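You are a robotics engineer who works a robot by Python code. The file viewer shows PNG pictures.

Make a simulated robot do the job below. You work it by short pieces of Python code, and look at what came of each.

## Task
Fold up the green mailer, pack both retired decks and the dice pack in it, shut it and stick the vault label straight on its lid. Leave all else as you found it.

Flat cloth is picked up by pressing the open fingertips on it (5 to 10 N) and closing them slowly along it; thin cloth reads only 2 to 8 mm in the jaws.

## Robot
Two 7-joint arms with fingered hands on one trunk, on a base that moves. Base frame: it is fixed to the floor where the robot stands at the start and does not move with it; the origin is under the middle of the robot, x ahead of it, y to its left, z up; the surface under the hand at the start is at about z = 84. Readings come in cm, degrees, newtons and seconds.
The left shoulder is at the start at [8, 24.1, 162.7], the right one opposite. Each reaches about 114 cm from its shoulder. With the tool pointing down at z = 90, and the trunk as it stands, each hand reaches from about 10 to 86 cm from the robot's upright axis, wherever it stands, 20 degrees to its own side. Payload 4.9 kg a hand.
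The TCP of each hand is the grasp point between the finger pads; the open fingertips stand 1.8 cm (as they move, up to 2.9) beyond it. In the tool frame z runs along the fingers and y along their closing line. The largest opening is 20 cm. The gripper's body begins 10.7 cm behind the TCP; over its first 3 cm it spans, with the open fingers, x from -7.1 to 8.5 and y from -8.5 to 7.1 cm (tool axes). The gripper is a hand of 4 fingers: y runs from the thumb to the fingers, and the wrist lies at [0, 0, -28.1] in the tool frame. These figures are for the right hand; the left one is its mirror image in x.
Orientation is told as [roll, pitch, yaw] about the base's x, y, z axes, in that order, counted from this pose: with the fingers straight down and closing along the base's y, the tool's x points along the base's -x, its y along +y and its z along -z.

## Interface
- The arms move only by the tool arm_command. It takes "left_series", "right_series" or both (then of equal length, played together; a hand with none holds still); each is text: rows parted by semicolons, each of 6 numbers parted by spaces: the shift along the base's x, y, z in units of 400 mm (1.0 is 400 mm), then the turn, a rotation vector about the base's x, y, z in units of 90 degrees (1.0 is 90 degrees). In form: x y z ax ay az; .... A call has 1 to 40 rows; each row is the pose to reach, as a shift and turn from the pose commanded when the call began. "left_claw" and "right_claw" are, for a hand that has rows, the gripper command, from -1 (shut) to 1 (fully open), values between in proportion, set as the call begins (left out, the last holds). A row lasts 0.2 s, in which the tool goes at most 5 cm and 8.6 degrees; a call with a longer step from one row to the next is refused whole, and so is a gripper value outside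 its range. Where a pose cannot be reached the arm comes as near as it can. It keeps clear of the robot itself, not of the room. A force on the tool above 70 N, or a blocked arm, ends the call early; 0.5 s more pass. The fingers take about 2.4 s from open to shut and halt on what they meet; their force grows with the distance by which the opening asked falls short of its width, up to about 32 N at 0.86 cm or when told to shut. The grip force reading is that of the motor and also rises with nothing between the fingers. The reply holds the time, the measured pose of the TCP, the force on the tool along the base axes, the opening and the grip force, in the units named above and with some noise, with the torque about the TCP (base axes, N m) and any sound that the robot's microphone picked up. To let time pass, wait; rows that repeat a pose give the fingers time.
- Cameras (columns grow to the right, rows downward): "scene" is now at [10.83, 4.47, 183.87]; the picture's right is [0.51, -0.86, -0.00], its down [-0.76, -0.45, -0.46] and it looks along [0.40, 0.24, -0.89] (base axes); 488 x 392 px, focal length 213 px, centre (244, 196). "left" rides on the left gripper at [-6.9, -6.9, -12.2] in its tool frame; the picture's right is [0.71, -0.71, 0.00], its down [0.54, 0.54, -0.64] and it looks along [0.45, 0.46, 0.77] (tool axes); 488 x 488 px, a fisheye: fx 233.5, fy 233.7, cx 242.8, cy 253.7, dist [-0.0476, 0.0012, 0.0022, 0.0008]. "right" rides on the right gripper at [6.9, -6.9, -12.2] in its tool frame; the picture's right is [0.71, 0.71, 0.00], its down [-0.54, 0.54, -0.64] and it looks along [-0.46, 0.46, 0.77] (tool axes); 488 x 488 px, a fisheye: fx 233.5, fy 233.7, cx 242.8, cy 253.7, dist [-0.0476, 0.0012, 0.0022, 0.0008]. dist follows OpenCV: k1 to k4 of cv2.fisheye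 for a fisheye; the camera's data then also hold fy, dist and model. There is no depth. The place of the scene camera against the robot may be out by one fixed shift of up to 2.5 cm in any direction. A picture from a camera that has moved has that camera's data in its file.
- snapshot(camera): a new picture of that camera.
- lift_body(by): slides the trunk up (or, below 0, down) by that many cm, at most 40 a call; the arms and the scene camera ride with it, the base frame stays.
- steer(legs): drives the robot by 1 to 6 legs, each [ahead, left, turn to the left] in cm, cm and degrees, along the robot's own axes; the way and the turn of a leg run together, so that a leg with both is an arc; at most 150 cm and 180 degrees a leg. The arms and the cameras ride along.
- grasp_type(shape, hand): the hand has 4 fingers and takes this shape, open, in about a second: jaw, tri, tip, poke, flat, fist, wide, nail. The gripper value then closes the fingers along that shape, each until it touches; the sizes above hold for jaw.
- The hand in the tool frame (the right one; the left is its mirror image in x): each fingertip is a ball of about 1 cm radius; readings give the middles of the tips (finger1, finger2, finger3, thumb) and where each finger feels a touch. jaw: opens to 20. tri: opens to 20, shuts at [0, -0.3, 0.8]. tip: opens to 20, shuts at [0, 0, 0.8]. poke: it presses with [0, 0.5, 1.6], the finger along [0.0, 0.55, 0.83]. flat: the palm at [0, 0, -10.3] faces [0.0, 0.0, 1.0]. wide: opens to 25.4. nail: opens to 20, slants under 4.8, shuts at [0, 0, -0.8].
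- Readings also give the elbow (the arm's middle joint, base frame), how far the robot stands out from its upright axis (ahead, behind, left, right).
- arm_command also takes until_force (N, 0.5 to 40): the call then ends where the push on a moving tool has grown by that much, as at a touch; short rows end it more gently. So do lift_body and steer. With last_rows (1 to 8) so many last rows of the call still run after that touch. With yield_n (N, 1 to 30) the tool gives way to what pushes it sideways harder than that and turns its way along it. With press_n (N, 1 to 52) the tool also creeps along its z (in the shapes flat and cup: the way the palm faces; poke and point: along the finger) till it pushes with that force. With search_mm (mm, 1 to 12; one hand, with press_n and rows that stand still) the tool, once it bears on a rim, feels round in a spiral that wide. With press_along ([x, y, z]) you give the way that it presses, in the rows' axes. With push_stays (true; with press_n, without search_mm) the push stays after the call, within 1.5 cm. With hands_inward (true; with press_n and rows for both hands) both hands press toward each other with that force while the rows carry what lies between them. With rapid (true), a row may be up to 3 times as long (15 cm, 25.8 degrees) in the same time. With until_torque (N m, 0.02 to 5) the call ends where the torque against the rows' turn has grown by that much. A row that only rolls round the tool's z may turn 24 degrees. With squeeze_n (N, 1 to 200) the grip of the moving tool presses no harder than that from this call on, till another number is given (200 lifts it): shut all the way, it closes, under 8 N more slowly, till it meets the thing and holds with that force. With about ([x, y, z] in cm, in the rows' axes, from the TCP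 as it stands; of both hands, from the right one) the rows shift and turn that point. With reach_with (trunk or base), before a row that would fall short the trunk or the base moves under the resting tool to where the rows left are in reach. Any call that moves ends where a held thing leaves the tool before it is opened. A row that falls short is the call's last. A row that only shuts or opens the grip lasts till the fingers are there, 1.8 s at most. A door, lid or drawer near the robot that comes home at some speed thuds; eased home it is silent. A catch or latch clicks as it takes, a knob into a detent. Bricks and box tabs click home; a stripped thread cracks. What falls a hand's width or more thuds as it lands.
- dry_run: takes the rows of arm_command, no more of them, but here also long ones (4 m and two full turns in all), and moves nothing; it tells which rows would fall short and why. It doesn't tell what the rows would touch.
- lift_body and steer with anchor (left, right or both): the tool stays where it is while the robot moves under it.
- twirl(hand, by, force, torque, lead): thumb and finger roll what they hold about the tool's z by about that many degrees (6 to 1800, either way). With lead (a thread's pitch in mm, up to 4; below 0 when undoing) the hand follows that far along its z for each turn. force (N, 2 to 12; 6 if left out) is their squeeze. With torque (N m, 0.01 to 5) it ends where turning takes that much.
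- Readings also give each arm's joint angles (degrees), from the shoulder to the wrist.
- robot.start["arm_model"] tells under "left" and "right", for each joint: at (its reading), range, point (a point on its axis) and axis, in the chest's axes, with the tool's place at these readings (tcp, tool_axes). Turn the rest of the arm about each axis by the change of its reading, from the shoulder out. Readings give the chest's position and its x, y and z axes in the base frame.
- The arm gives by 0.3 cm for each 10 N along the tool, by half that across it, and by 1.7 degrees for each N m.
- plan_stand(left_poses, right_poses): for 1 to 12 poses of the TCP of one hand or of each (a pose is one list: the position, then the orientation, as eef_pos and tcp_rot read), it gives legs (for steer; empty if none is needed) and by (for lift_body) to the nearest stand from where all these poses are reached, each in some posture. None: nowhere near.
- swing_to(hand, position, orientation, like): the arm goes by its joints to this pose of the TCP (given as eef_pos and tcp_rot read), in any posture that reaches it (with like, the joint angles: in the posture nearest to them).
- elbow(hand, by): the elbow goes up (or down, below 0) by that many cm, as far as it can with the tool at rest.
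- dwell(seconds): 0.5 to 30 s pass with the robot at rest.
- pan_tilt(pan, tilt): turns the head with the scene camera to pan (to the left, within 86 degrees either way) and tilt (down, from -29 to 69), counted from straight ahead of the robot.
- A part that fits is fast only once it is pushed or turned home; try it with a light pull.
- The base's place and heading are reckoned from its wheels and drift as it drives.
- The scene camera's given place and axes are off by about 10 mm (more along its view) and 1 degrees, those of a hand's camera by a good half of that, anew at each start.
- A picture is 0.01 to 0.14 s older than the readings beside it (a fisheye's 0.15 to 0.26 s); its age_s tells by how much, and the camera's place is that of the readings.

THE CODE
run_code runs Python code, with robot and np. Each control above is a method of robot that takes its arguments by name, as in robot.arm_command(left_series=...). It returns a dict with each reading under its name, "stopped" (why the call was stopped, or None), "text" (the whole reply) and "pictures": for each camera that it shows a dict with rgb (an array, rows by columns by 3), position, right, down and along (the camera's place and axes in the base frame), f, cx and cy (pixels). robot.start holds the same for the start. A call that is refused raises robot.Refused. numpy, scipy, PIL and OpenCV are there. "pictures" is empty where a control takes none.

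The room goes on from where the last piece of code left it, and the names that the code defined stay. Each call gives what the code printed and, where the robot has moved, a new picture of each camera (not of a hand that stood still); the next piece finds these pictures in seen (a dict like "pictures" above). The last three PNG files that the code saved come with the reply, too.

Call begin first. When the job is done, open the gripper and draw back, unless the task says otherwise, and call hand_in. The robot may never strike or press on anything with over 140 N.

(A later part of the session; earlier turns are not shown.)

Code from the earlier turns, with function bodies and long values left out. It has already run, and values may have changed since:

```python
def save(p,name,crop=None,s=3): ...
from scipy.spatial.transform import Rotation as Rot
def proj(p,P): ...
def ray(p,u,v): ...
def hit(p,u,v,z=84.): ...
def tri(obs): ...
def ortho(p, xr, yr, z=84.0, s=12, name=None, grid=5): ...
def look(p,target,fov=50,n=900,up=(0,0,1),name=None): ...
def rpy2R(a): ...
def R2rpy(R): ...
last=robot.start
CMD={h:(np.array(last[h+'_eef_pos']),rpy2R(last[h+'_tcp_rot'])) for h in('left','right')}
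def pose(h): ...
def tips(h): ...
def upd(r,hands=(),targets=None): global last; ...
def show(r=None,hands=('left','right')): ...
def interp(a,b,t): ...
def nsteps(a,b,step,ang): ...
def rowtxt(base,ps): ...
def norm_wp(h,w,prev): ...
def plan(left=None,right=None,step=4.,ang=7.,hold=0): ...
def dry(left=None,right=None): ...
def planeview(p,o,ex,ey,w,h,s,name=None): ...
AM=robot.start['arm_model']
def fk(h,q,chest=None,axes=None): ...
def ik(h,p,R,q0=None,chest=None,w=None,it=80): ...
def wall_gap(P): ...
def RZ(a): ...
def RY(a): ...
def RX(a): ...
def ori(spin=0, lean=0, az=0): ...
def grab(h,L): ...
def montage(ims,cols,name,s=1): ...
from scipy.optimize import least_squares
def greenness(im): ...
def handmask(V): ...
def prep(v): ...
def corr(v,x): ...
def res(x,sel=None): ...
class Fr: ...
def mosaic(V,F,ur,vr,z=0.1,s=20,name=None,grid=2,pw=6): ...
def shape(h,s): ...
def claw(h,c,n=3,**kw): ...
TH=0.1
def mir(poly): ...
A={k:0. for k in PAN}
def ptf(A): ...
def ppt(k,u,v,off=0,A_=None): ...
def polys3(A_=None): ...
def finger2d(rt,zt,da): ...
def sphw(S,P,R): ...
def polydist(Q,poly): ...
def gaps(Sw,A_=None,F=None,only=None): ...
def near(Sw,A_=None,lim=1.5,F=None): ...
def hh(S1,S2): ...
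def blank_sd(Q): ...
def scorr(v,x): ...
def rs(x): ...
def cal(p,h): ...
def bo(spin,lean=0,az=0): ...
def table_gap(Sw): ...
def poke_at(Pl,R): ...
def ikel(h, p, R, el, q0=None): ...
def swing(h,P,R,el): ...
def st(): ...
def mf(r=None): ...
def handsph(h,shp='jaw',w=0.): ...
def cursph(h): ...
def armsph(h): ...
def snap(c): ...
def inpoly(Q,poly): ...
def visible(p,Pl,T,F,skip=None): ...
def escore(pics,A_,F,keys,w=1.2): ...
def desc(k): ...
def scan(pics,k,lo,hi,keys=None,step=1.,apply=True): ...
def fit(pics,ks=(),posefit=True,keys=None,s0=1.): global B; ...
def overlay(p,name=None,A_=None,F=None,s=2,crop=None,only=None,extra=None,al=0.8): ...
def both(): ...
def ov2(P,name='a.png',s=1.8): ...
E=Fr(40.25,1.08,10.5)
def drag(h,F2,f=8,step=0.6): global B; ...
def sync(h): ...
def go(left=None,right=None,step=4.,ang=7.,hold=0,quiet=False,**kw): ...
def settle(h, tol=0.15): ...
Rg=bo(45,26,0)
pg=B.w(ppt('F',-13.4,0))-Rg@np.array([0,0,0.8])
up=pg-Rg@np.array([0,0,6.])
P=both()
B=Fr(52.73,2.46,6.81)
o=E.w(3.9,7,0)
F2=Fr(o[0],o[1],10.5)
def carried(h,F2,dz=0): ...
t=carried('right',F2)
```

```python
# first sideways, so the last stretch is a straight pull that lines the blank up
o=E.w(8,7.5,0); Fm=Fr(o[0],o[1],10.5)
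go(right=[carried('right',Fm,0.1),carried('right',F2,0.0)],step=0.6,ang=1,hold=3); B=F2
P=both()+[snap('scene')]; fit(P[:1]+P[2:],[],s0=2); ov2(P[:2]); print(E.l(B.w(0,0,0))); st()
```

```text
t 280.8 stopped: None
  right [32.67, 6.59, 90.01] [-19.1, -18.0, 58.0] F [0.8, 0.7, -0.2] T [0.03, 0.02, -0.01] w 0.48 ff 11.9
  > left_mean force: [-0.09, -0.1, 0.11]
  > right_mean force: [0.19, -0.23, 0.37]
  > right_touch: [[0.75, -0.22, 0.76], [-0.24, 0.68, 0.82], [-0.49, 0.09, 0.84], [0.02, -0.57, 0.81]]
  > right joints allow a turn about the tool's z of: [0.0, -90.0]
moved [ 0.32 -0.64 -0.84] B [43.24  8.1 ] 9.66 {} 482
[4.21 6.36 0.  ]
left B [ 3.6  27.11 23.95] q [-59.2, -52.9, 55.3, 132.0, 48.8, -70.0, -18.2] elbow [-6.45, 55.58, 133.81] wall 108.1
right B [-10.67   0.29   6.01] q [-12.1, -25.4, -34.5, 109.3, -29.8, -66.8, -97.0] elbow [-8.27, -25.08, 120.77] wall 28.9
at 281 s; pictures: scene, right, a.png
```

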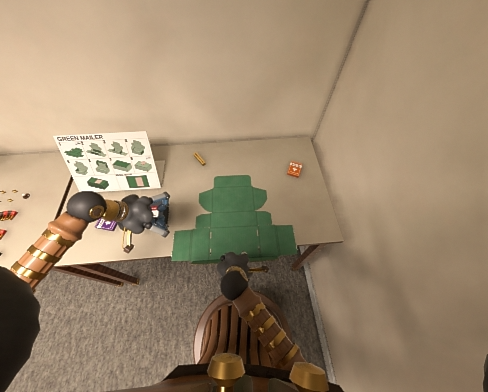

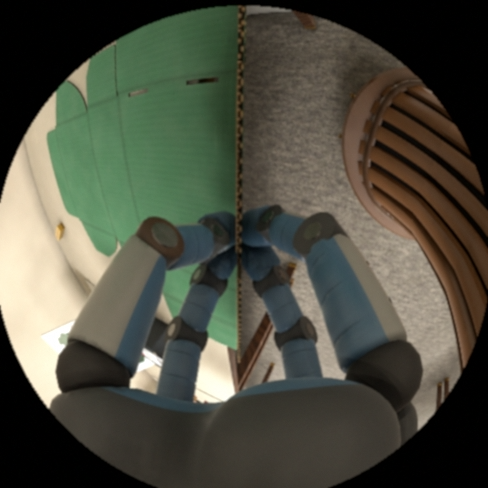

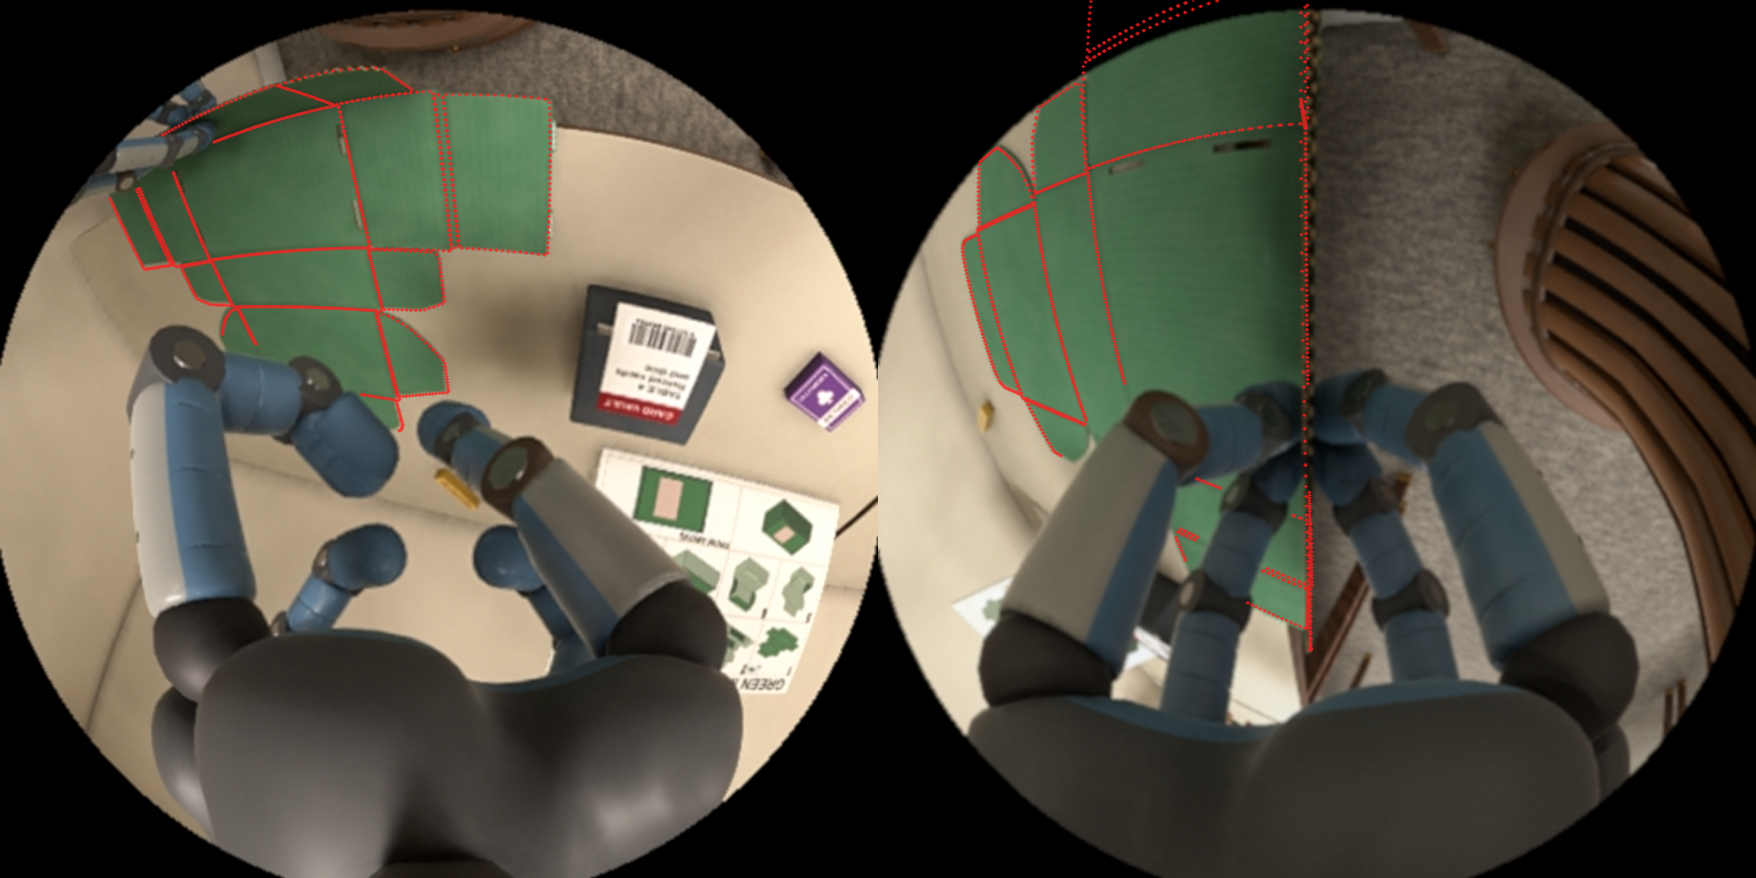

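```python
claw('right',-0.4,n=6,squeeze_n=200)
p,R=CMD['right']
go(right=[(p-R@np.array([0,0,7.]),None),(B.w(0,-12,22),bo(45,10,0))],step=2,quiet=True)
swing('left',np.array([36,52,108.]),ori(80,5,0),(0,45,120))
shape('left','jaw'); claw('left',1,n=8)
p=snap('left'); ortho(p,(-130,40),(-80,110),z=0,s=5,name='a.png',grid=20);
```

```text
ik [ -44.35  -28.99   72.4   126.18   31.34 -108.67  157.74] 0.0 [ -4.3   41.34 122.75]
None [35.99, 51.94, 108.06] [-43.5, -30.2, 71.2, 126.8, 32.1, -107.9, 158.5] [-4.74, 41.86, 123.6]
at 296 s; pictures: scene, right, left, a.png
```

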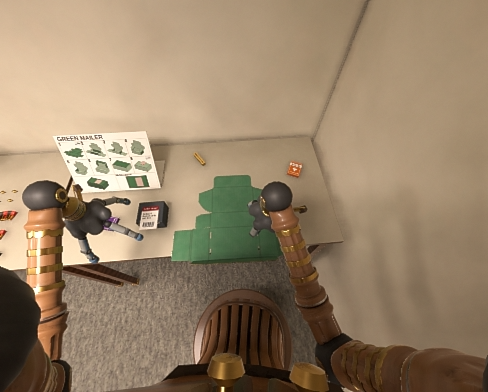

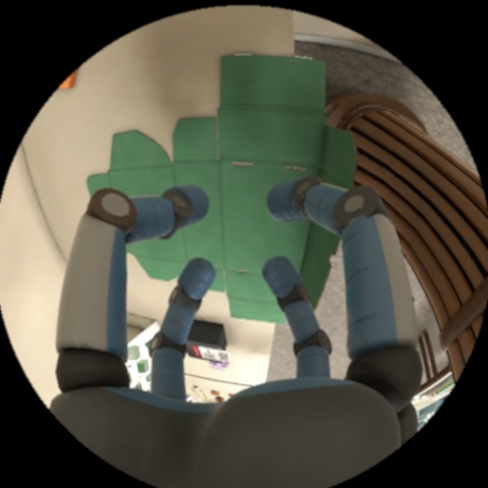

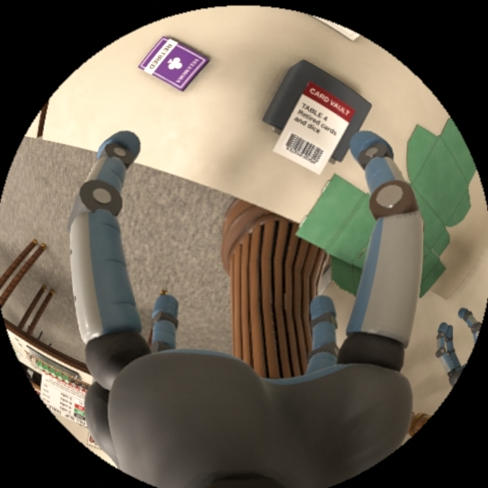

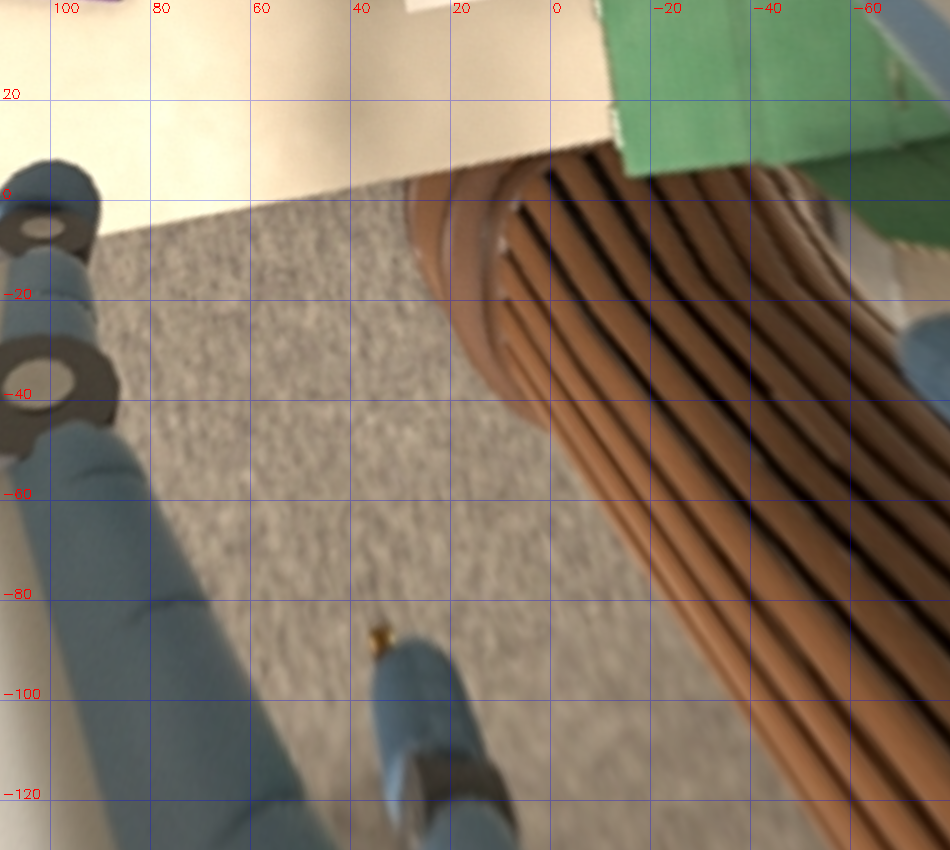

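```python
PD=snap('left')
go(left=(B.w(2,20,18),bo(-45,15,0)),right=(B.w(2,-14,18),bo(-30,10,0)),right_claw=1,quiet=True,hold=4)
P=both(); fit(P,['F']); Bold=B
r=robot.steer(legs=[[0,0,10],[-9,0,0]]); upd(r,['left','right']); show(); print(r['robot x, y, heading'])
go(left=(B.w(2,20,18),bo(-45,15,0)),right=(B.w(2,-14,18),bo(-30,10,0)),quiet=True,hold=3)
P=both(); fit(P,['F']); ov2(P); st()
```

```text
moved [-0.04  0.15 -0.92] B [43.17  8.24] 8.74 {'F': np.float64(63.2)} 705
t 302.2 stopped: None
  left [27.31, 33.41, 102.04] [10.6, -10.8, -26.8] F [-0.7, 0.4, 0.8] T [0.02, -0.02, -0.03] w 19.88 ff 0.0
  right [38.93, 1.12, 102.31] [4.6, -8.6, -11.1] F [-0.6, 0.1, 1.1] T [-0.02, -0.01, 0.0] w 19.98 ff 0.0
[-9.14, -1.79, 9.7]
moved [ 0.   -0.34 -0.44] B [43.22  7.9 ] 8.3 {'F': np.float64(65.8)} 803
left B [ 2.17 20.17 17.84] q [-98.8, -31.6, 69.3, 116.8, 20.9, -91.0, 82.9] elbow [-1.51, 45.85, 123.56] wall 97.6
right B [  2.27 -13.73  18.  ] q [4.2, -1.4, -18.5, 114.0, -3.1, -102.5, -45.8] elbow [5.86, -22.39, 117.79] wall 29.2
at 305 s; pictures: scene, right, left, a.png
```

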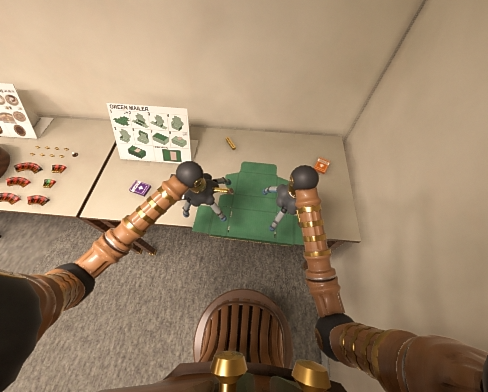

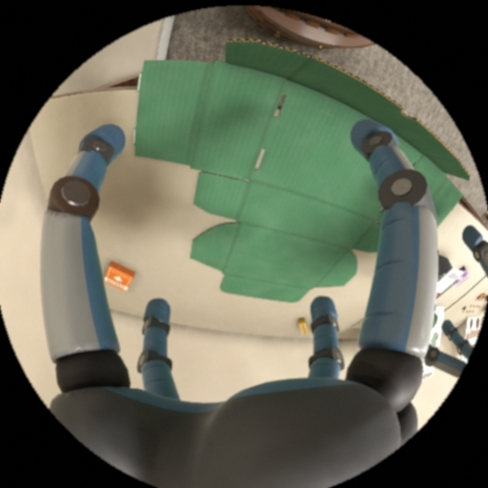

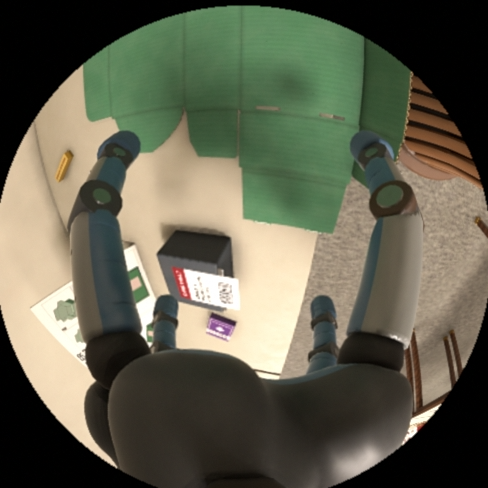

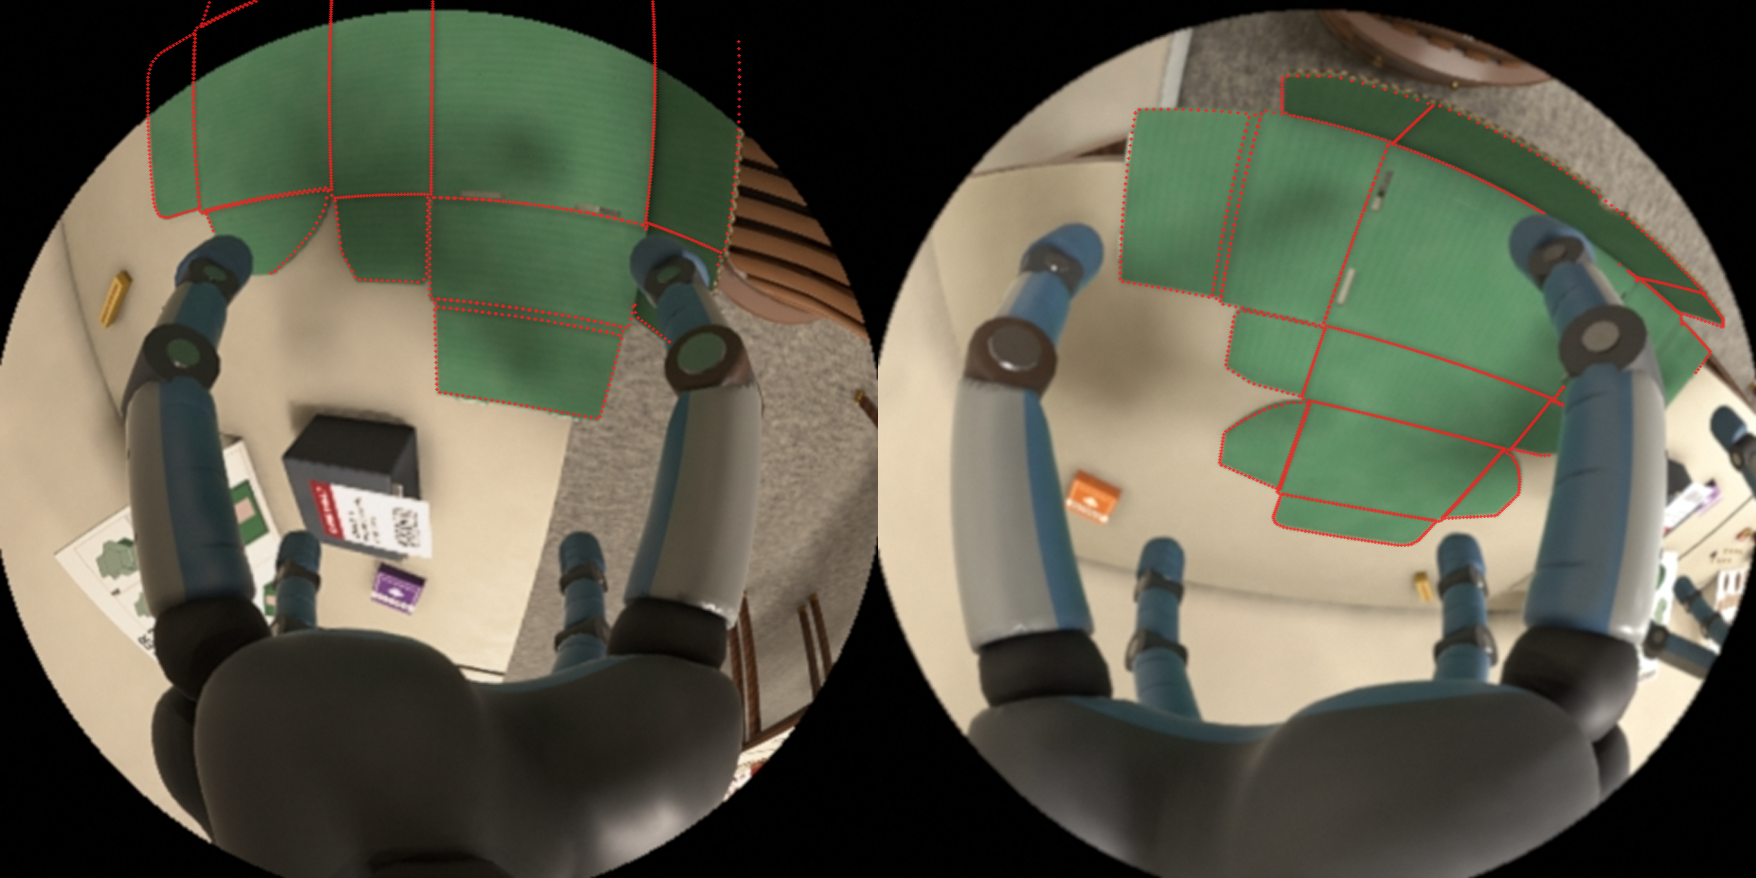

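```python
def drift(P): return B.w(Bold.l(P))
Bnew=B; DRa=B.a-Bold.a
def drift(P,Bn=Bnew,Bo=Bold): return Bn.w(Bo.l(P))
o=drift(E.w(0,0,0)); E=Fr(o[0],o[1],10.5+DRa); print(E.o,E.a,[E.l(B.w(-7.75,v,0))[0].round(1) for v in(18,0,-18)])
pl=P[0]
# dispenser corners (top back right, top front right, top back left), label corners, from two left views
PDn=dict(PD); PDn['position']=drift(PD['position'])
for k in('right','down','along'): PDn[k]=RZ(DRa)@PD[k]
save(pl,'a.png',crop=(140,215,260,345),s=8); save(PD,'b.png',crop=(250,45,385,190),s=8)
```

```text
[40.25  0.76  0.  ] 10.06 [np.float64(-3.0), np.float64(-3.6), np.float64(-4.1)]
at 305 s; pictures: a.png, b.png
```

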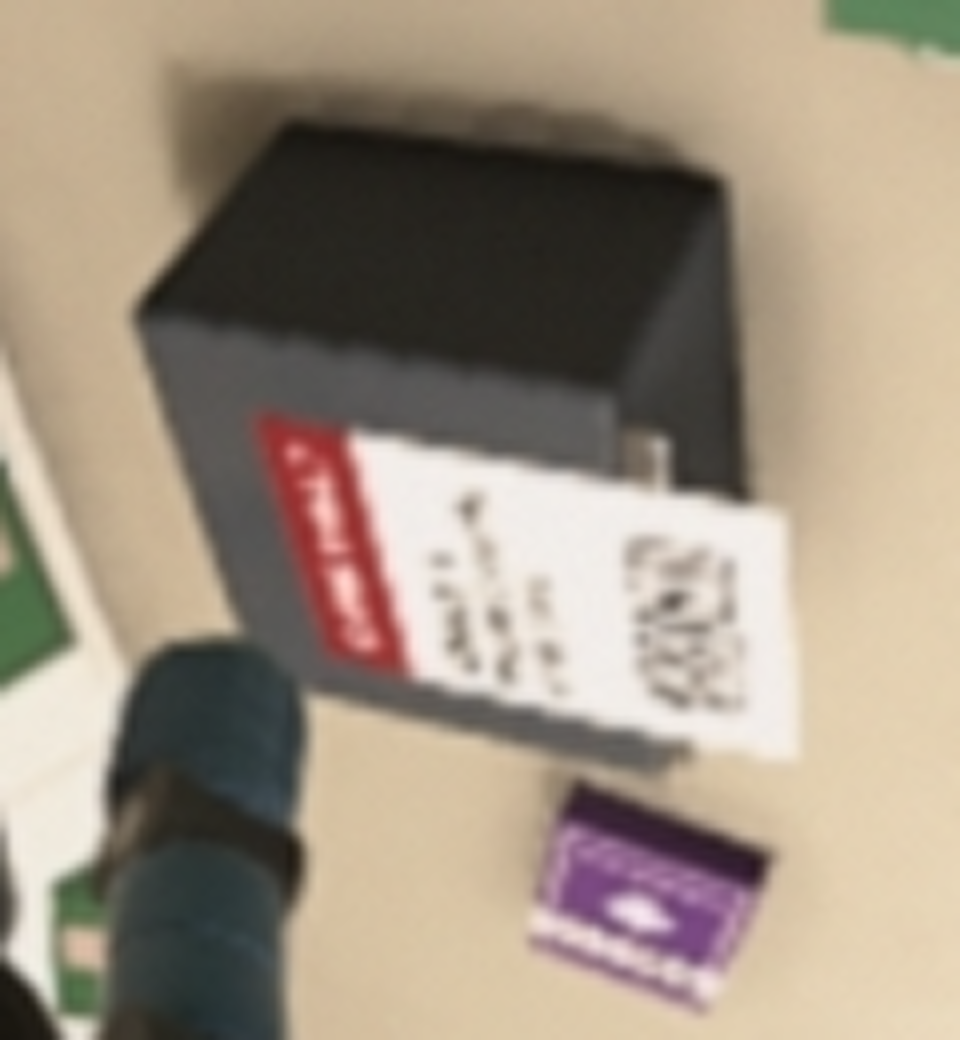

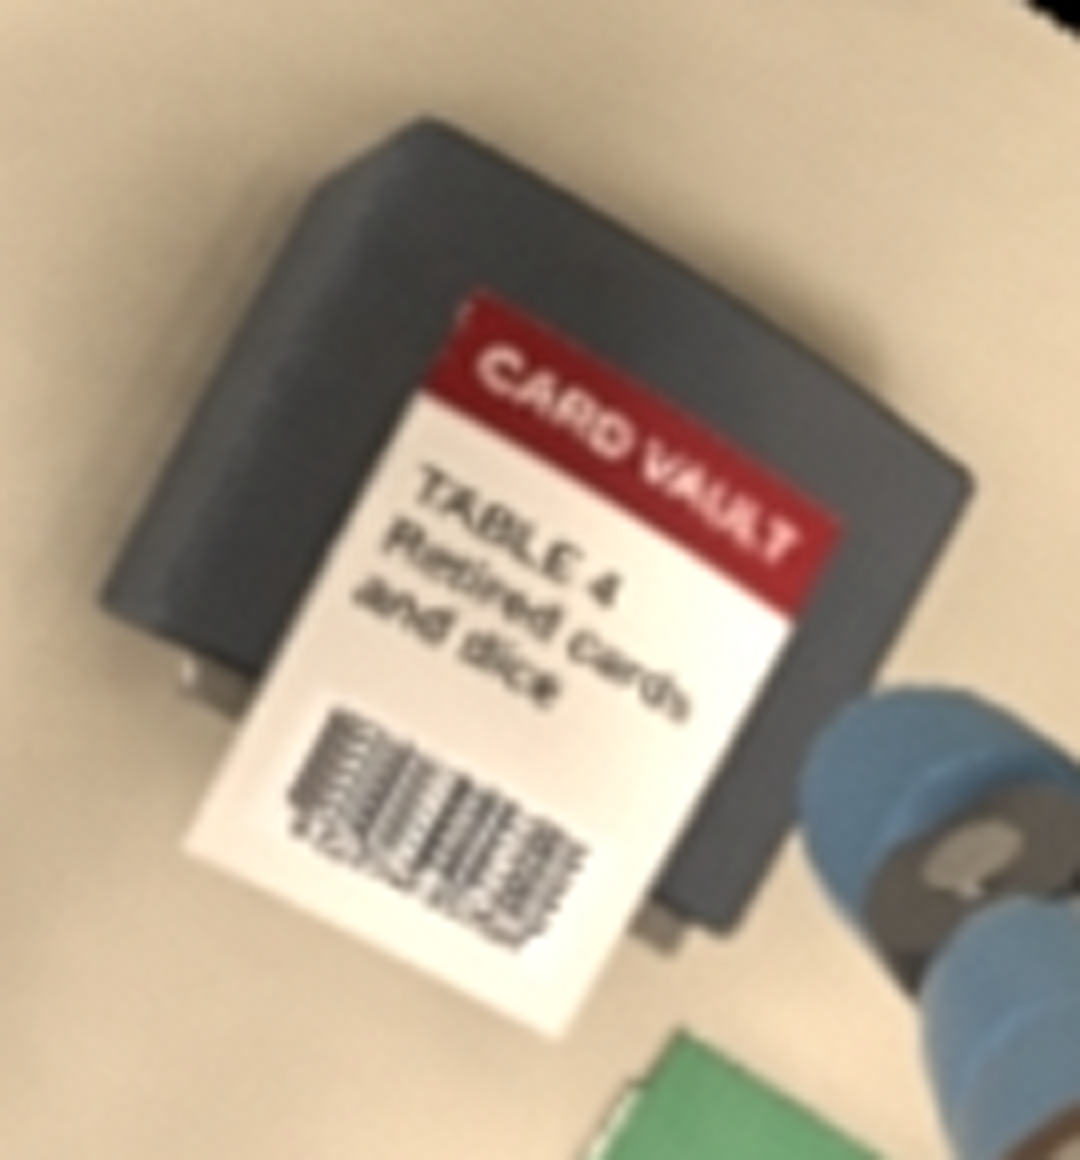

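```python
def px(c,s,u,v): return (c[0]+(u+.5)/s-.5,c[1]+(v+.5)/s-.5)
for n,a,b in[('top back right',(135,318),(975,483)),('top front right',(615,392),(728,938)),('lab back right',(250,408),(843,515)),('lab front right',(786,512),(558,1040)),('lab front left',(800,760),(183,850)),('lab back left',(335,667),(472,287))]:
    X,e=tri([(pl,*px((140,215),8,*a)),(PDn,*px((250,45),8,*b))]); print(n,X,E.l(X),np.round(e,2))
def boxgap(L,lo,hi,r): return np.linalg.norm(np.maximum(np.maximum(np.array(lo)-L,L-np.array(hi)),0),axis=1)-r
def env(Sw):
    L=E.l(Sw[:,:3]); r=Sw[:,3]
    g={'table':boxgap(L,(0,-45,-10),(80,200,0),r),'disp':boxgap(L,(9,39.5,0),(25.5,52.5,8.5),r),'rwall':L[:,1]+46.5-r,'bwall':69-L[:,0]-r,
       'card':np.minimum(boxgap(L,(38,43,0),(60,90,10),r),boxgap(L,(44,43,0),(60,90,27),r))}
    return {k:(round(float(v.min()),1),round(float(Sw[v.argmin(),4]),1)) for k,v in g.items()}
print(E.l(np.array([117,-33.5,84])),E.l(np.array([55,-43.5,84])),E.l(np.array([70.3,51.4,84])),E.l(np.array([85.5,54,110])),E.l(np.array([101,66.5,84])))
```

```text
top back right [57.9  43.55 91.49] [24.85 39.05  7.49] [0.03 0.03]
top front right [47.47 41.54 91.32] [14.24 38.89  7.32] [0.02 0.02]
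lab back right [55.25 45.09 91.46] [22.52 41.03  7.46] [0.04 0.04]
lab front right [43.87 42.98 91.6 ] [10.94 40.94  7.6 ] [0.06 0.06]
lab front left [42.5  50.42 91.68] [10.89 48.5   7.68] [0.08 0.08]
lab back left [53.52 52.63 91.82] [22.13 48.76  7.82] [0.02 0.02]
[ 69.59 -47.14   0.  ] [  6.79 -46.16   0.  ] [38.44 44.61  0.  ] [53.86 44.52 26.  ] [71.3  54.12  0.  ]
at 305 s; pictures: none, as the robot has not moved
```

```python
def env(Sw):
    L=E.l(Sw[:,:3]); r=Sw[:,3]
    g={'table':boxgap(L,(0,-45,-10),(80,200,0),r),'disp':boxgap(L,(10.7,38.8,0),(25.2,51,7.8),r),'rwall':L[:,1]+46.2-r,'bwall':69-L[:,0]-r,
       'card':np.minimum(boxgap(L,(38,43,0),(60,90,10),r),boxgap(L,(44,43,0),(60,90,27),r))}
    return {k:(round(float(v.min()),1),round(float(Sw[v.argmin(),4]),1)) for k,v in g.items()}
def wall_gap(P): return E.l(P)[...,1]+46.2
def envn(Sw,lim=3): return {k:v for k,v in env(Sw).items() if v[0]<lim}
def tilted(F,psi):
    G=Fr(0,0,F.a); Rt=RY(psi); c=np.array([7.7,0,TH]); G.R=F.R@Rt; G.o=F.o+F.R@(c-Rt@c); return G
def at(Pw,R,off): return (np.array(Pw)-R@np.array(off,float),R)
RODm=(-14.55,0,-1.3); RODp=(14.55,0,-1.3)
holdK=(B.w(11.6,-1,2.2),bo(45))
SHold=sphw(handsph('right','jaw',3),*holdK)
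Rl=bo(-20,52,-20); pathB=[]
for psi in[-6,0,10,20,30,40,50,60,66]:
    G=tilted(B,psi); t=at(G.w(-6.2,1,-1.2),Rl,RODm); pathB.append(t); G=tilted(B,max(psi,0)); a=dict(A,K=max(psi,0))
    Sw=sphw(handsph('left','tip',0),*t)
    print(psi,t[0],near(Sw,a,1,G),envn(Sw),'hh',round(hh(Sw,SHold),1),{k:v for k,v in near(SHold,a,2,G).items() if k not in('K','lid')})
print(ikel('left',*pathB[0],(0,35,120))[:2],ikel('left',*pathB[-1],(0,35,120))[:2])
```

```text
-6 [29.38  9.63 69.09] {} {'table': (0.6, 22.9)} hh 13.3 {'base': (1.17, 12.7, [9.5, 1.1, 1.8])}
0 [29.17  9.6  70.53] {'base': (0.07, 22.9, [-6.2, 1.0, -1.3]), 'F': (0.26, 22.4, [-6.2, 1.4, -0.3])} {'table': (0.8, 22.9)} hh 13.0 {'base': (1.17, 12.7, [9.5, 1.1, 1.8])}
10 [29.16  9.6  72.97] {'base': (0.07, 22.9, [-6.2, 1.0, -1.3]), 'F': (0.47, 22.4, [-6.0, 1.4, -0.3])} {'table': (1.1, 22.9)} hh 12.1 {'base': (1.17, 12.7, [9.2, 1.1, 2.1])}
20 [29.56  9.66 75.37] {'base': (0.06, 22.9, [-6.2, 1.0, -1.3]), 'F': (0.62, 22.7, [-5.8, 1.2, 0.3])} {'table': (2.7, 22.9)} hh 11.0 {'base': (1.17, 12.7, [8.8, 1.1, 2.3])}
30 [30.37  9.77 77.66] {'base': (0.06, 22.9, [-6.2, 1.0, -1.3]), 'F': (0.73, 22.7, [-5.7, 1.2, 0.3])} {} hh 9.8 {'base': (1.17, 12.7, [8.4, 1.1, 2.5])}
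40 [31.56  9.95 79.77] {'base': (0.05, 22.9, [-6.1, 1.0, -1.2]), 'F': (0.76, 22.9, [-5.8, 1.0, 1.0])} {} hh 8.7 {'base': (1.17, 12.7, [8.0, 1.1, 2.5])}
50 [33.1  10.17 81.65] {'base': (0.04, 22.9, [-6.1, 1.0, -1.2]), 'F': (0.76, 22.9, [-5.8, 1.0, 1.0])} {} hh 7.3 {'base': (1.14, 12.4, [7.0, 1.5, 2.5])}
60 [34.93 10.44 83.22] {'base': (0.03, 22.9, [-6.1, 1.0, -1.2]), 'F': (0.75, 22.9, [-5.8, 1.0, 1.0])} {'table': (1.4, 12.9)} hh 5.7 {'base': (0.9, 1.9, [5.5, -4.2, 2.2])}
66 [36.16 10.62 84.  ] {'base': (0.02, 22.9, [-6.1, 1.0, -1.2]), 'F': (0.75, 22.9, [-5.9, 1.0, 1.0])} {'table': (0.2, 12.9)} hh 4.5 {'base': (0.66, 10.9, [1.3, 3.8, 2.0]), 'F': (0.83, 50.0, [-16.7, -1.0, 5.7])}
(array([-105.  ,  -22.26,   20.52,   62.67,  109.09,   41.18,   32.24]), np.float64(7.449163916990123e-14)) (array([-85.52, -30.58,  21.81,  93.82, -46.41, -36.46, 170.  ]), np.float64(9.594356538577054e-05))
at 305 s; pictures: none, as the robot has not moved
```

```python
def ikbest(h,p,R,el=None,n=10,qref=None):
    sg=1 if h=='left' else -1
    el=np.array(el) if el is not None else E.w(-38,6+sg*30,36)
    lim=np.array(AM[h]['range']); mid=lim.mean(1); half=(lim[:,1]-lim[:,0])/2
    rng=np.random.default_rng(0); best=None
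    def f(q):
        t,Rt,pts,_=fk(h,q); x=(q-mid)/half
        return np.r_[(t-p)*3,Rot.from_matrix(Rt@R.T).as_rotvec()*100,(pts[3]-el)*0.03,x**5*1.2,x*[.3,0,.3,0,.3,0,0]]
    for i in range(n):
        q0=np.array(last[h+'_joint angles'],float) if i==0 else np.array([0,10,0,95,0,-70,0])+rng.normal(size=7)*[25,15,25,15,50,40,90]
        s=least_squares(f,np.clip(q0,lim[:,0]+3,lim[:,1]-3),bounds=(lim[:,0]+1,lim[:,1]-1),max_nfev=60)
        if best is None or s.cost<best.cost-1e-3: best=s
    q=best.x; t,Rt,pts,_=fk(h,q)
    return q,round(float(np.linalg.norm(t-p)+30*Rot.from_matrix(Rt@R.T).magnitude()),2),pts
def swing(h,P,R,el=None):
    q,e,pts=ikbest(h,np.array(P,float),R,el); print('ik',q.round(),e,pts[3].round())
    r=robot.swing_to(hand=h,position=[float(x) for x in P],orientation=[float(x) for x in R2rpy(R)],like=[float(x) for x in q]); upd(r,[h],{h:(np.array(P,float),R)})
    print(r['stopped'],r[h+'_eef_pos'],r[h+'_joint angles'],r[h+'_elbow']); return r
pathB=[]
for psi in[-6,0,10,20,30,40,50,60,68]:
    Rl=bo(-20,np.interp(psi,[10,60],[52,40]),-20)
    G=tilted(B,psi); t=at(G.w(-6.2,1,-1.2),Rl,RODm); pathB.append(t); G=tilted(B,max(psi,0)); a=dict(A,K=max(psi,0))
    Sw=sphw(handsph('left','tip',0),*t)
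    if psi>45: print(psi,t[0],near(Sw,a,1,G),envn(Sw),'hh',round(hh(Sw,SHold),1),{k:v for k,v in near(SHold,a,2,G).items() if k not in('K','lid')})
for t in(pathB[0],pathB[-1]): q,e,pts=ikbest('left',*t); print(q,e,pts[3],E.l(pts[5]))
def hold(h,Pl,R,f=22,w=3,along=None):
    # closed-ish jaw comes down on the point and keeps a push
    S=sphw(handsph(h,'jaw',w),np.zeros(3),R); dz=-(S[:,2]-S[:,3]).min()
    P=B.w(Pl[0],Pl[1],0.2+dz); go(**{h:(P+[0,0,0.7],R)},step=2,quiet=True); settle(h)
    go(**{h:(None,None)},hold=10,press_n=f,press_along=along or [0,0,-1],push_stays=True,quiet=True); print('hold',mf()[h],B.l(tips(h)).round(1).tolist())
claw('right',-0.7,n=8)
go(right=(B.w(12.2,-1,12),bo(45)),quiet=True)
hold('right',(12.2,-1),bo(45),24); st()
```

```text
50 [31.2  10.56 83.14] {'base': (0.05, 22.9, [-6.1, 1.0, -1.2]), 'F': (0.76, 22.9, [-5.8, 1.0, 1.0])} {} hh 7.3 {'base': (1.14, 12.4, [7.0, 1.5, 2.5])}
60 [32.61 10.92 85.14] {'base': (0.04, 22.9, [-6.1, 1.0, -1.2]), 'F': (0.76, 22.9, [-5.8, 1.0, 1.0])} {} hh 5.7 {'base': (0.9, 1.9, [5.5, -4.2, 2.2])}
68 [34.25 11.16 86.15] {'base': (0.03, 22.9, [-6.1, 1.0, -1.2]), 'F': (0.75, 22.9, [-5.8, 1.0, 1.0])} {'table': (2.4, 12.9)} hh 4.0 {'base': (0.44, 10.9, [1.2, 3.8, 1.8]), 'F': (0.27, 50.0, [-16.4, -1.0, 5.1])}
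[-55.74 -18.31   3.95  62.67  82.99  22.91  28.62] 0.0 [-11.98  31.01 118.74] [-29.69  18.83   2.37]
[-43.2  -26.47   5.98 103.8  -13.11 -39.68 114.6 ] 0.0 [-18.47  32.84 120.62] [-20.85  17.97  23.65]
hold [-2.78, -2.45, 20.09] [[10.7, -2.9, 1.4], [10.7, 0.6, 1.4], [14.0, 0.6, 1.4], [14.1, -2.8, 1.4]]
left B [ 2.02 20.03 17.85] q [-98.9, -31.5, 69.4, 116.6, 20.8, -90.9, 82.9] elbow [-1.62, 45.72, 123.79] wall 97.8
right B [12.38 -1.13  2.15] q [-4.8, 24.5, -28.8, 61.2, 11.5, -83.3, -103.6] elbow [23.89, -16.36, 123.24] wall 32.2
at 318 s; pictures: scene, right
```

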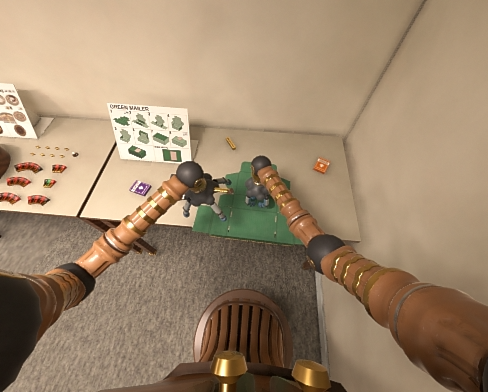

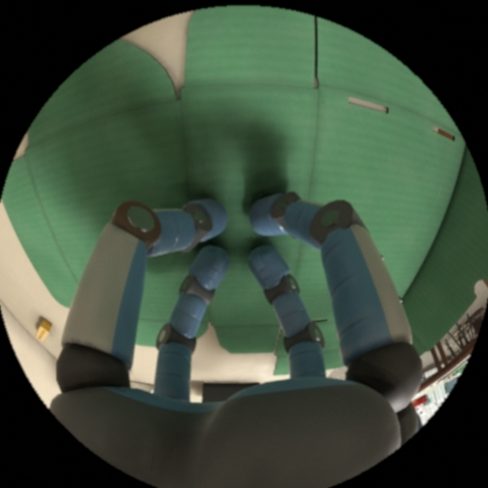

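```python
go(left=(B.w(-8,24,20),bo(-30,20,-30)),quiet=True)
shape('left','tip'); claw('left',-1,n=12)
print(last['left_fingertips'])
R1=bo(-30,52,-30)
w1=at(B.w(-15,6,14),R1,RODm); w2=at(B.w(-13.5,2,5),R1,RODm); w3=at(B.w(-10.5,1.5,-2.7),bo(-25,52,-25),RODm)
def pathchk(h,W,shp,w,A_=None,F=None,other=None,start=None,lim=1.0):
    cur=start or CMD[h]; worst={}
    for wi,t in enumerate(W):
        t=norm_wp(h,t,cur); k=nsteps(cur,t,1.0,4)
        for j in range(k):
            Sw=sphw(handsph(h,shp,w),*interp(cur,t,(j+1)/k)); g={**{a:b[:2] for a,b in gaps(Sw,A_,F).items()},**env(Sw)}
            if other is not None: g['other']=(round(hh(Sw,other),1),0)
            for a,b in g.items():
                if a not in worst or b[0]<worst[a][0]: worst[a]=(b[0],b[1],wi)
        cur=t
    print({a:b for a,b in worst.items() if b[0]<lim})
pathchk('left',[w1,w2,w3,pathB[0]],'tip',0,other=cursph('right'),lim=2)
dry(left=[w1,w2,w3]+pathB);
```

```text
[[-12.89, 0.05, 0.05], [0.03, 0.52, 0.65], [13.05, 0.01, 0.01], [-0.02, -0.79, 0.73]]
{'base': (1.52, 22.9, 3), 'F': (1.54, 22.9, 3), 'table': (0.6, 22.9, 3)}
every row is in reach
left fingertips at the last pose, as now bent (base frame): [[44.1, 9.1, 94.3], [35.0, 11.5, 85.5], [24.6, 13.1, 77.7], [34.7, 10.3, 85.5]]
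at 329 s; pictures: scene, left
```

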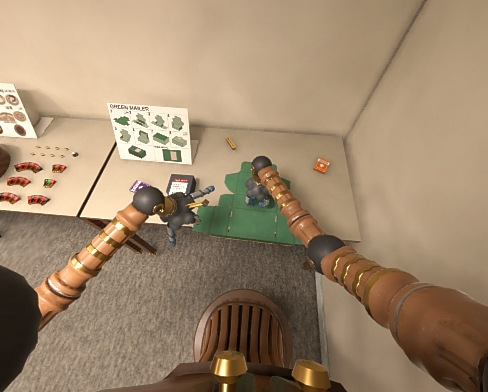

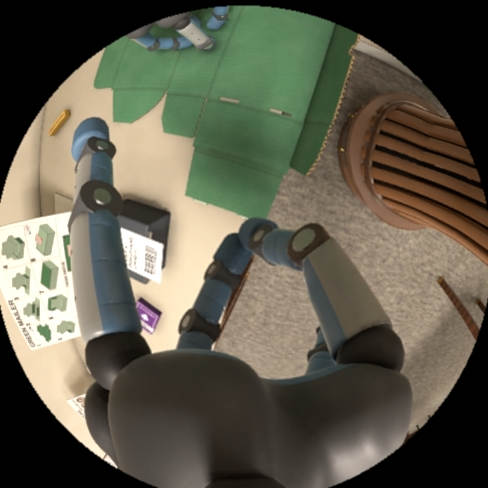

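```python
upd(robot.dwell(seconds=2)); print(last['left_fingertips'])
claw('left',-0.8,n=12); print(last['left_fingertips'])
upd(robot.dwell(seconds=2)); print(last['left_fingertips'])
```

```text
[[-12.75, 0.04, 0.1], [0.03, 0.52, 0.65], [11.49, 0.0, 0.57], [-0.02, -0.79, 0.73]]
[[-14.58, -0.05, -1.37], [0.01, 1.98, 0.83], [14.56, -0.03, -1.32], [0.01, -1.88, 0.82]]
[[-14.58, -0.05, -1.37], [0.01, 1.98, 0.83], [14.56, -0.03, -1.32], [0.01, -1.88, 0.82]]
at 336 s; pictures: scene, left
```

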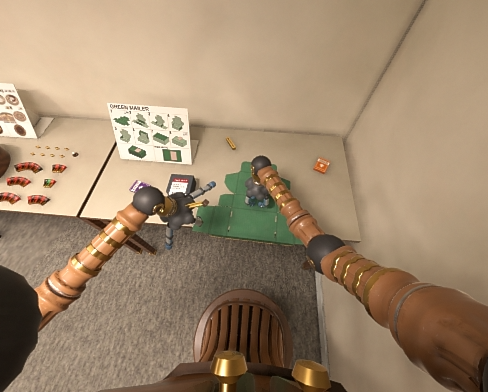

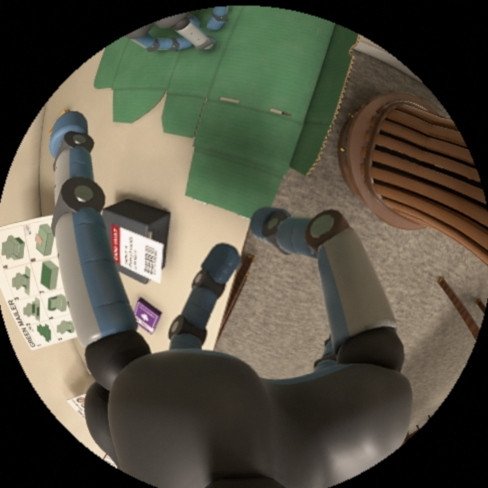

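```python
go(left=[w1,w2,w3],step=2.5,quiet=True); settle('left')
go(left=(pathB[0][0]-B.R@[0.3,0,0],pathB[0][1]),step=1,until_force=5,quiet=True); print(B.l(tips('left'))[0])
for i in (1,2,3,4):
    go(left=pathB[i],step=1,hold=3,quiet=True); print(i,B.l(tips('left'))[0],mf(),last.get('left_touch'),B.l(pose('right')[0]))
P=both(); montage([overlay(p,A_=dict(A,K=30),F=tilted(B,30),s=1.8) for p in P],2,'a.png'); st()
```

```text
[-6.44  1.05 -2.76]
1 [-6.11  1.   -1.45] {'left': [-0.01, -0.05, 0.09], 'right': [-3.46, -2.1, 23.58]} None [12.43 -0.95  2.23]
2 [-6.06  1.1   0.72] {'left': [0.3, 0.18, -1.43], 'right': [-3.36, -1.97, 24.08]} [[-15.34, 0.04, -1.7], None, None, None] [12.42 -0.93  2.27]
3 [-5.73  1.19  3.18] {'left': [-0.41, 0.17, -2.3], 'right': [-2.72, -1.78, 23.39]} [[-15.6, 0.61, -1.11], None, None, None] [12.46 -0.9   2.28]
4 [-4.9   1.02  6.02] {'left': [-0.3, 0.1, -2.68], 'right': [-1.98, -1.32, 23.71]} [[-15.95, 0.62, -1.55], None, None, None] [12.49 -0.91  2.28]
left B [-13.36   4.17  -5.84] q [-7.2, -29.5, -12.6, 88.5, -8.0, -13.0, 90.9] elbow [-23.58, 22.16, 121.55] wall 78.4
right B [12.49 -0.91  2.28] q [-4.9, 24.7, -28.7, 60.8, 11.7, -82.9, -103.8] elbow [23.77, -16.66, 123.66] wall 31.9
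at 352 s; pictures: scene, left, a.png
```

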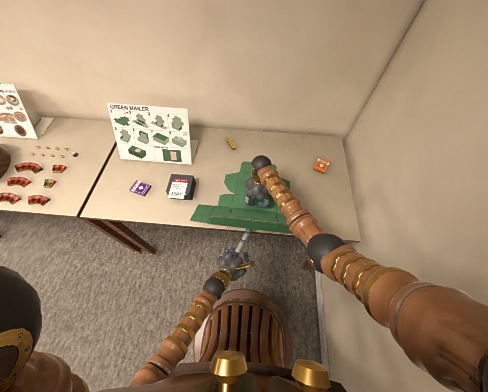

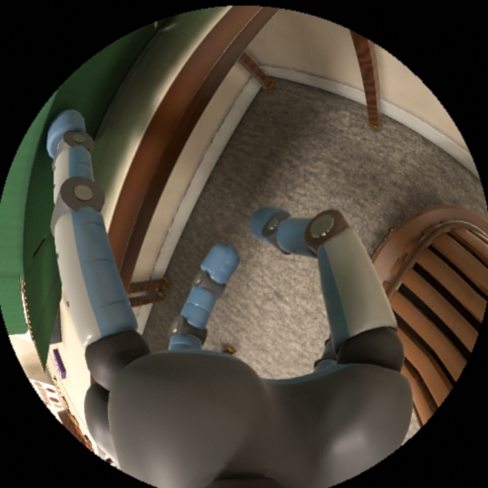

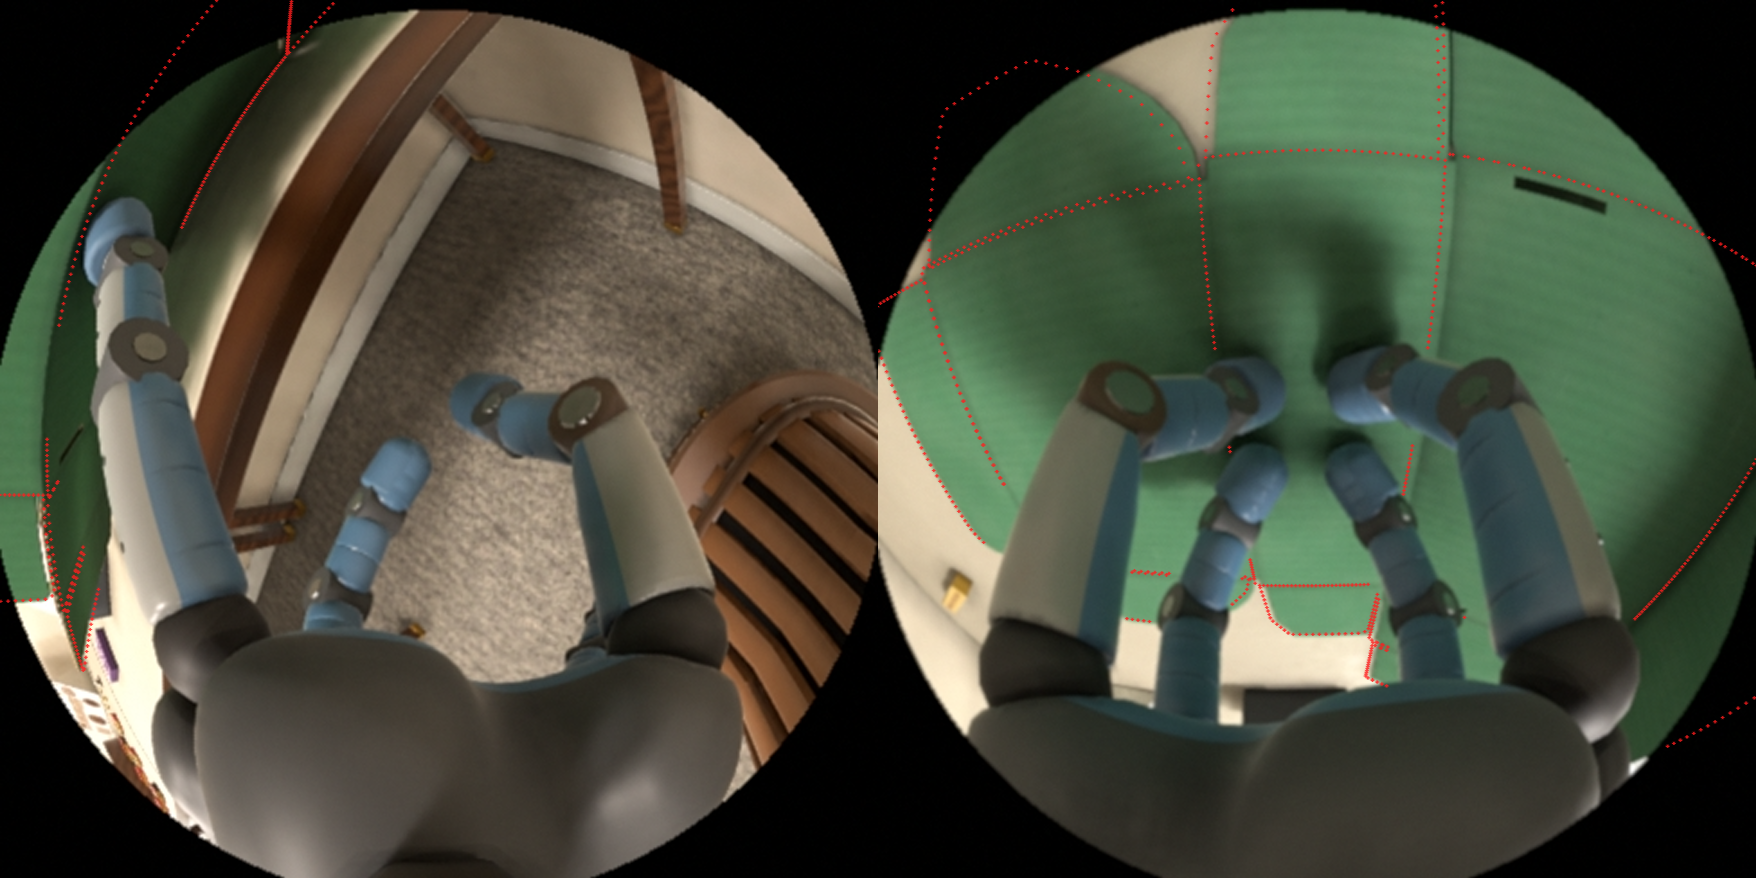

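```python
for i in (5,6,7,8):
    go(left=pathB[i],step=1,hold=3,quiet=True); print(i,B.l(tips('left'))[0],mf(),last.get('left_touch'),B.l(pose('right')[0]))
P1=both()
for i in (7,6,5,4,3):
    go(left=pathB[i],step=1,hold=3,quiet=True); print(i,mf(),last.get('left_touch'))
P=both(); montage([overlay(p,A_=dict(A,K=68),F=tilted(B,68),s=1.8) for p in P1],2,'a.png'); montage([overlay(p,A_=dict(A,K=32),F=tilted(B,32),s=1.8) for p in P],2,'b.png')
sc=[(int(escore(P,dict(A,K=x),tilted(B,x),['base','F','FL','FR','OL','OR','IL','IR'])),x) for x in range(15,55)]; print(sorted(sc)[-3:])
```

```text
5 [-3.79  1.11  8.9 ] {'left': [-0.85, -0.43, -2.64], 'right': [-0.89, -1.15, 23.56]} [[-16.44, 0.58, -2.11], None, None, None] [12.54 -0.96  2.29]
6 [-2.18  1.01 10.7 ] {'left': [-1.74, 0.53, -1.05], 'right': [-0.67, -1.61, 23.59]} [[-16.51, 0.63, -2.06], None, None, None] [12.55 -0.96  2.29]
7 [-0.09  1.07 12.14] {'left': [-1.5, -0.14, -1.42], 'right': [-1.19, -0.79, 23.08]} [[-16.34, 0.53, -1.96], None, None, None] [12.49 -0.84  2.14]
8 [ 1.44  1.14 13.26] {'left': [-0.87, -0.1, -0.95], 'right': [-1.13, -0.78, 22.95]} [[-16.52, 0.66, -2.1], None, None, None] [12.57 -0.97  2.24]
7 {'left': [-1.16, -0.39, -0.07], 'right': [-0.59, -0.67, 23.01]} [[-16.47, 0.56, -1.97], None, None, None]
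6 {'left': [-0.89, -0.05, -0.71], 'right': [-0.35, -2.04, 24.06]} [[-16.4, 0.61, -1.95], None, None, None]
5 {'left': [0.01, -0.02, 0.05], 'right': [-1.76, -0.59, 23.32]} None
4 {'left': [-0.04, -0.22, -0.27], 'right': [-1.46, -1.56, 23.81]} None
3 {'left': [-0.1, -0.15, -0.58], 'right': [-1.07, -2.03, 23.77]} None
[(110, 40), (112, 37), (113, 39)]
at 367 s; pictures: scene, left, a.png, b.png
```

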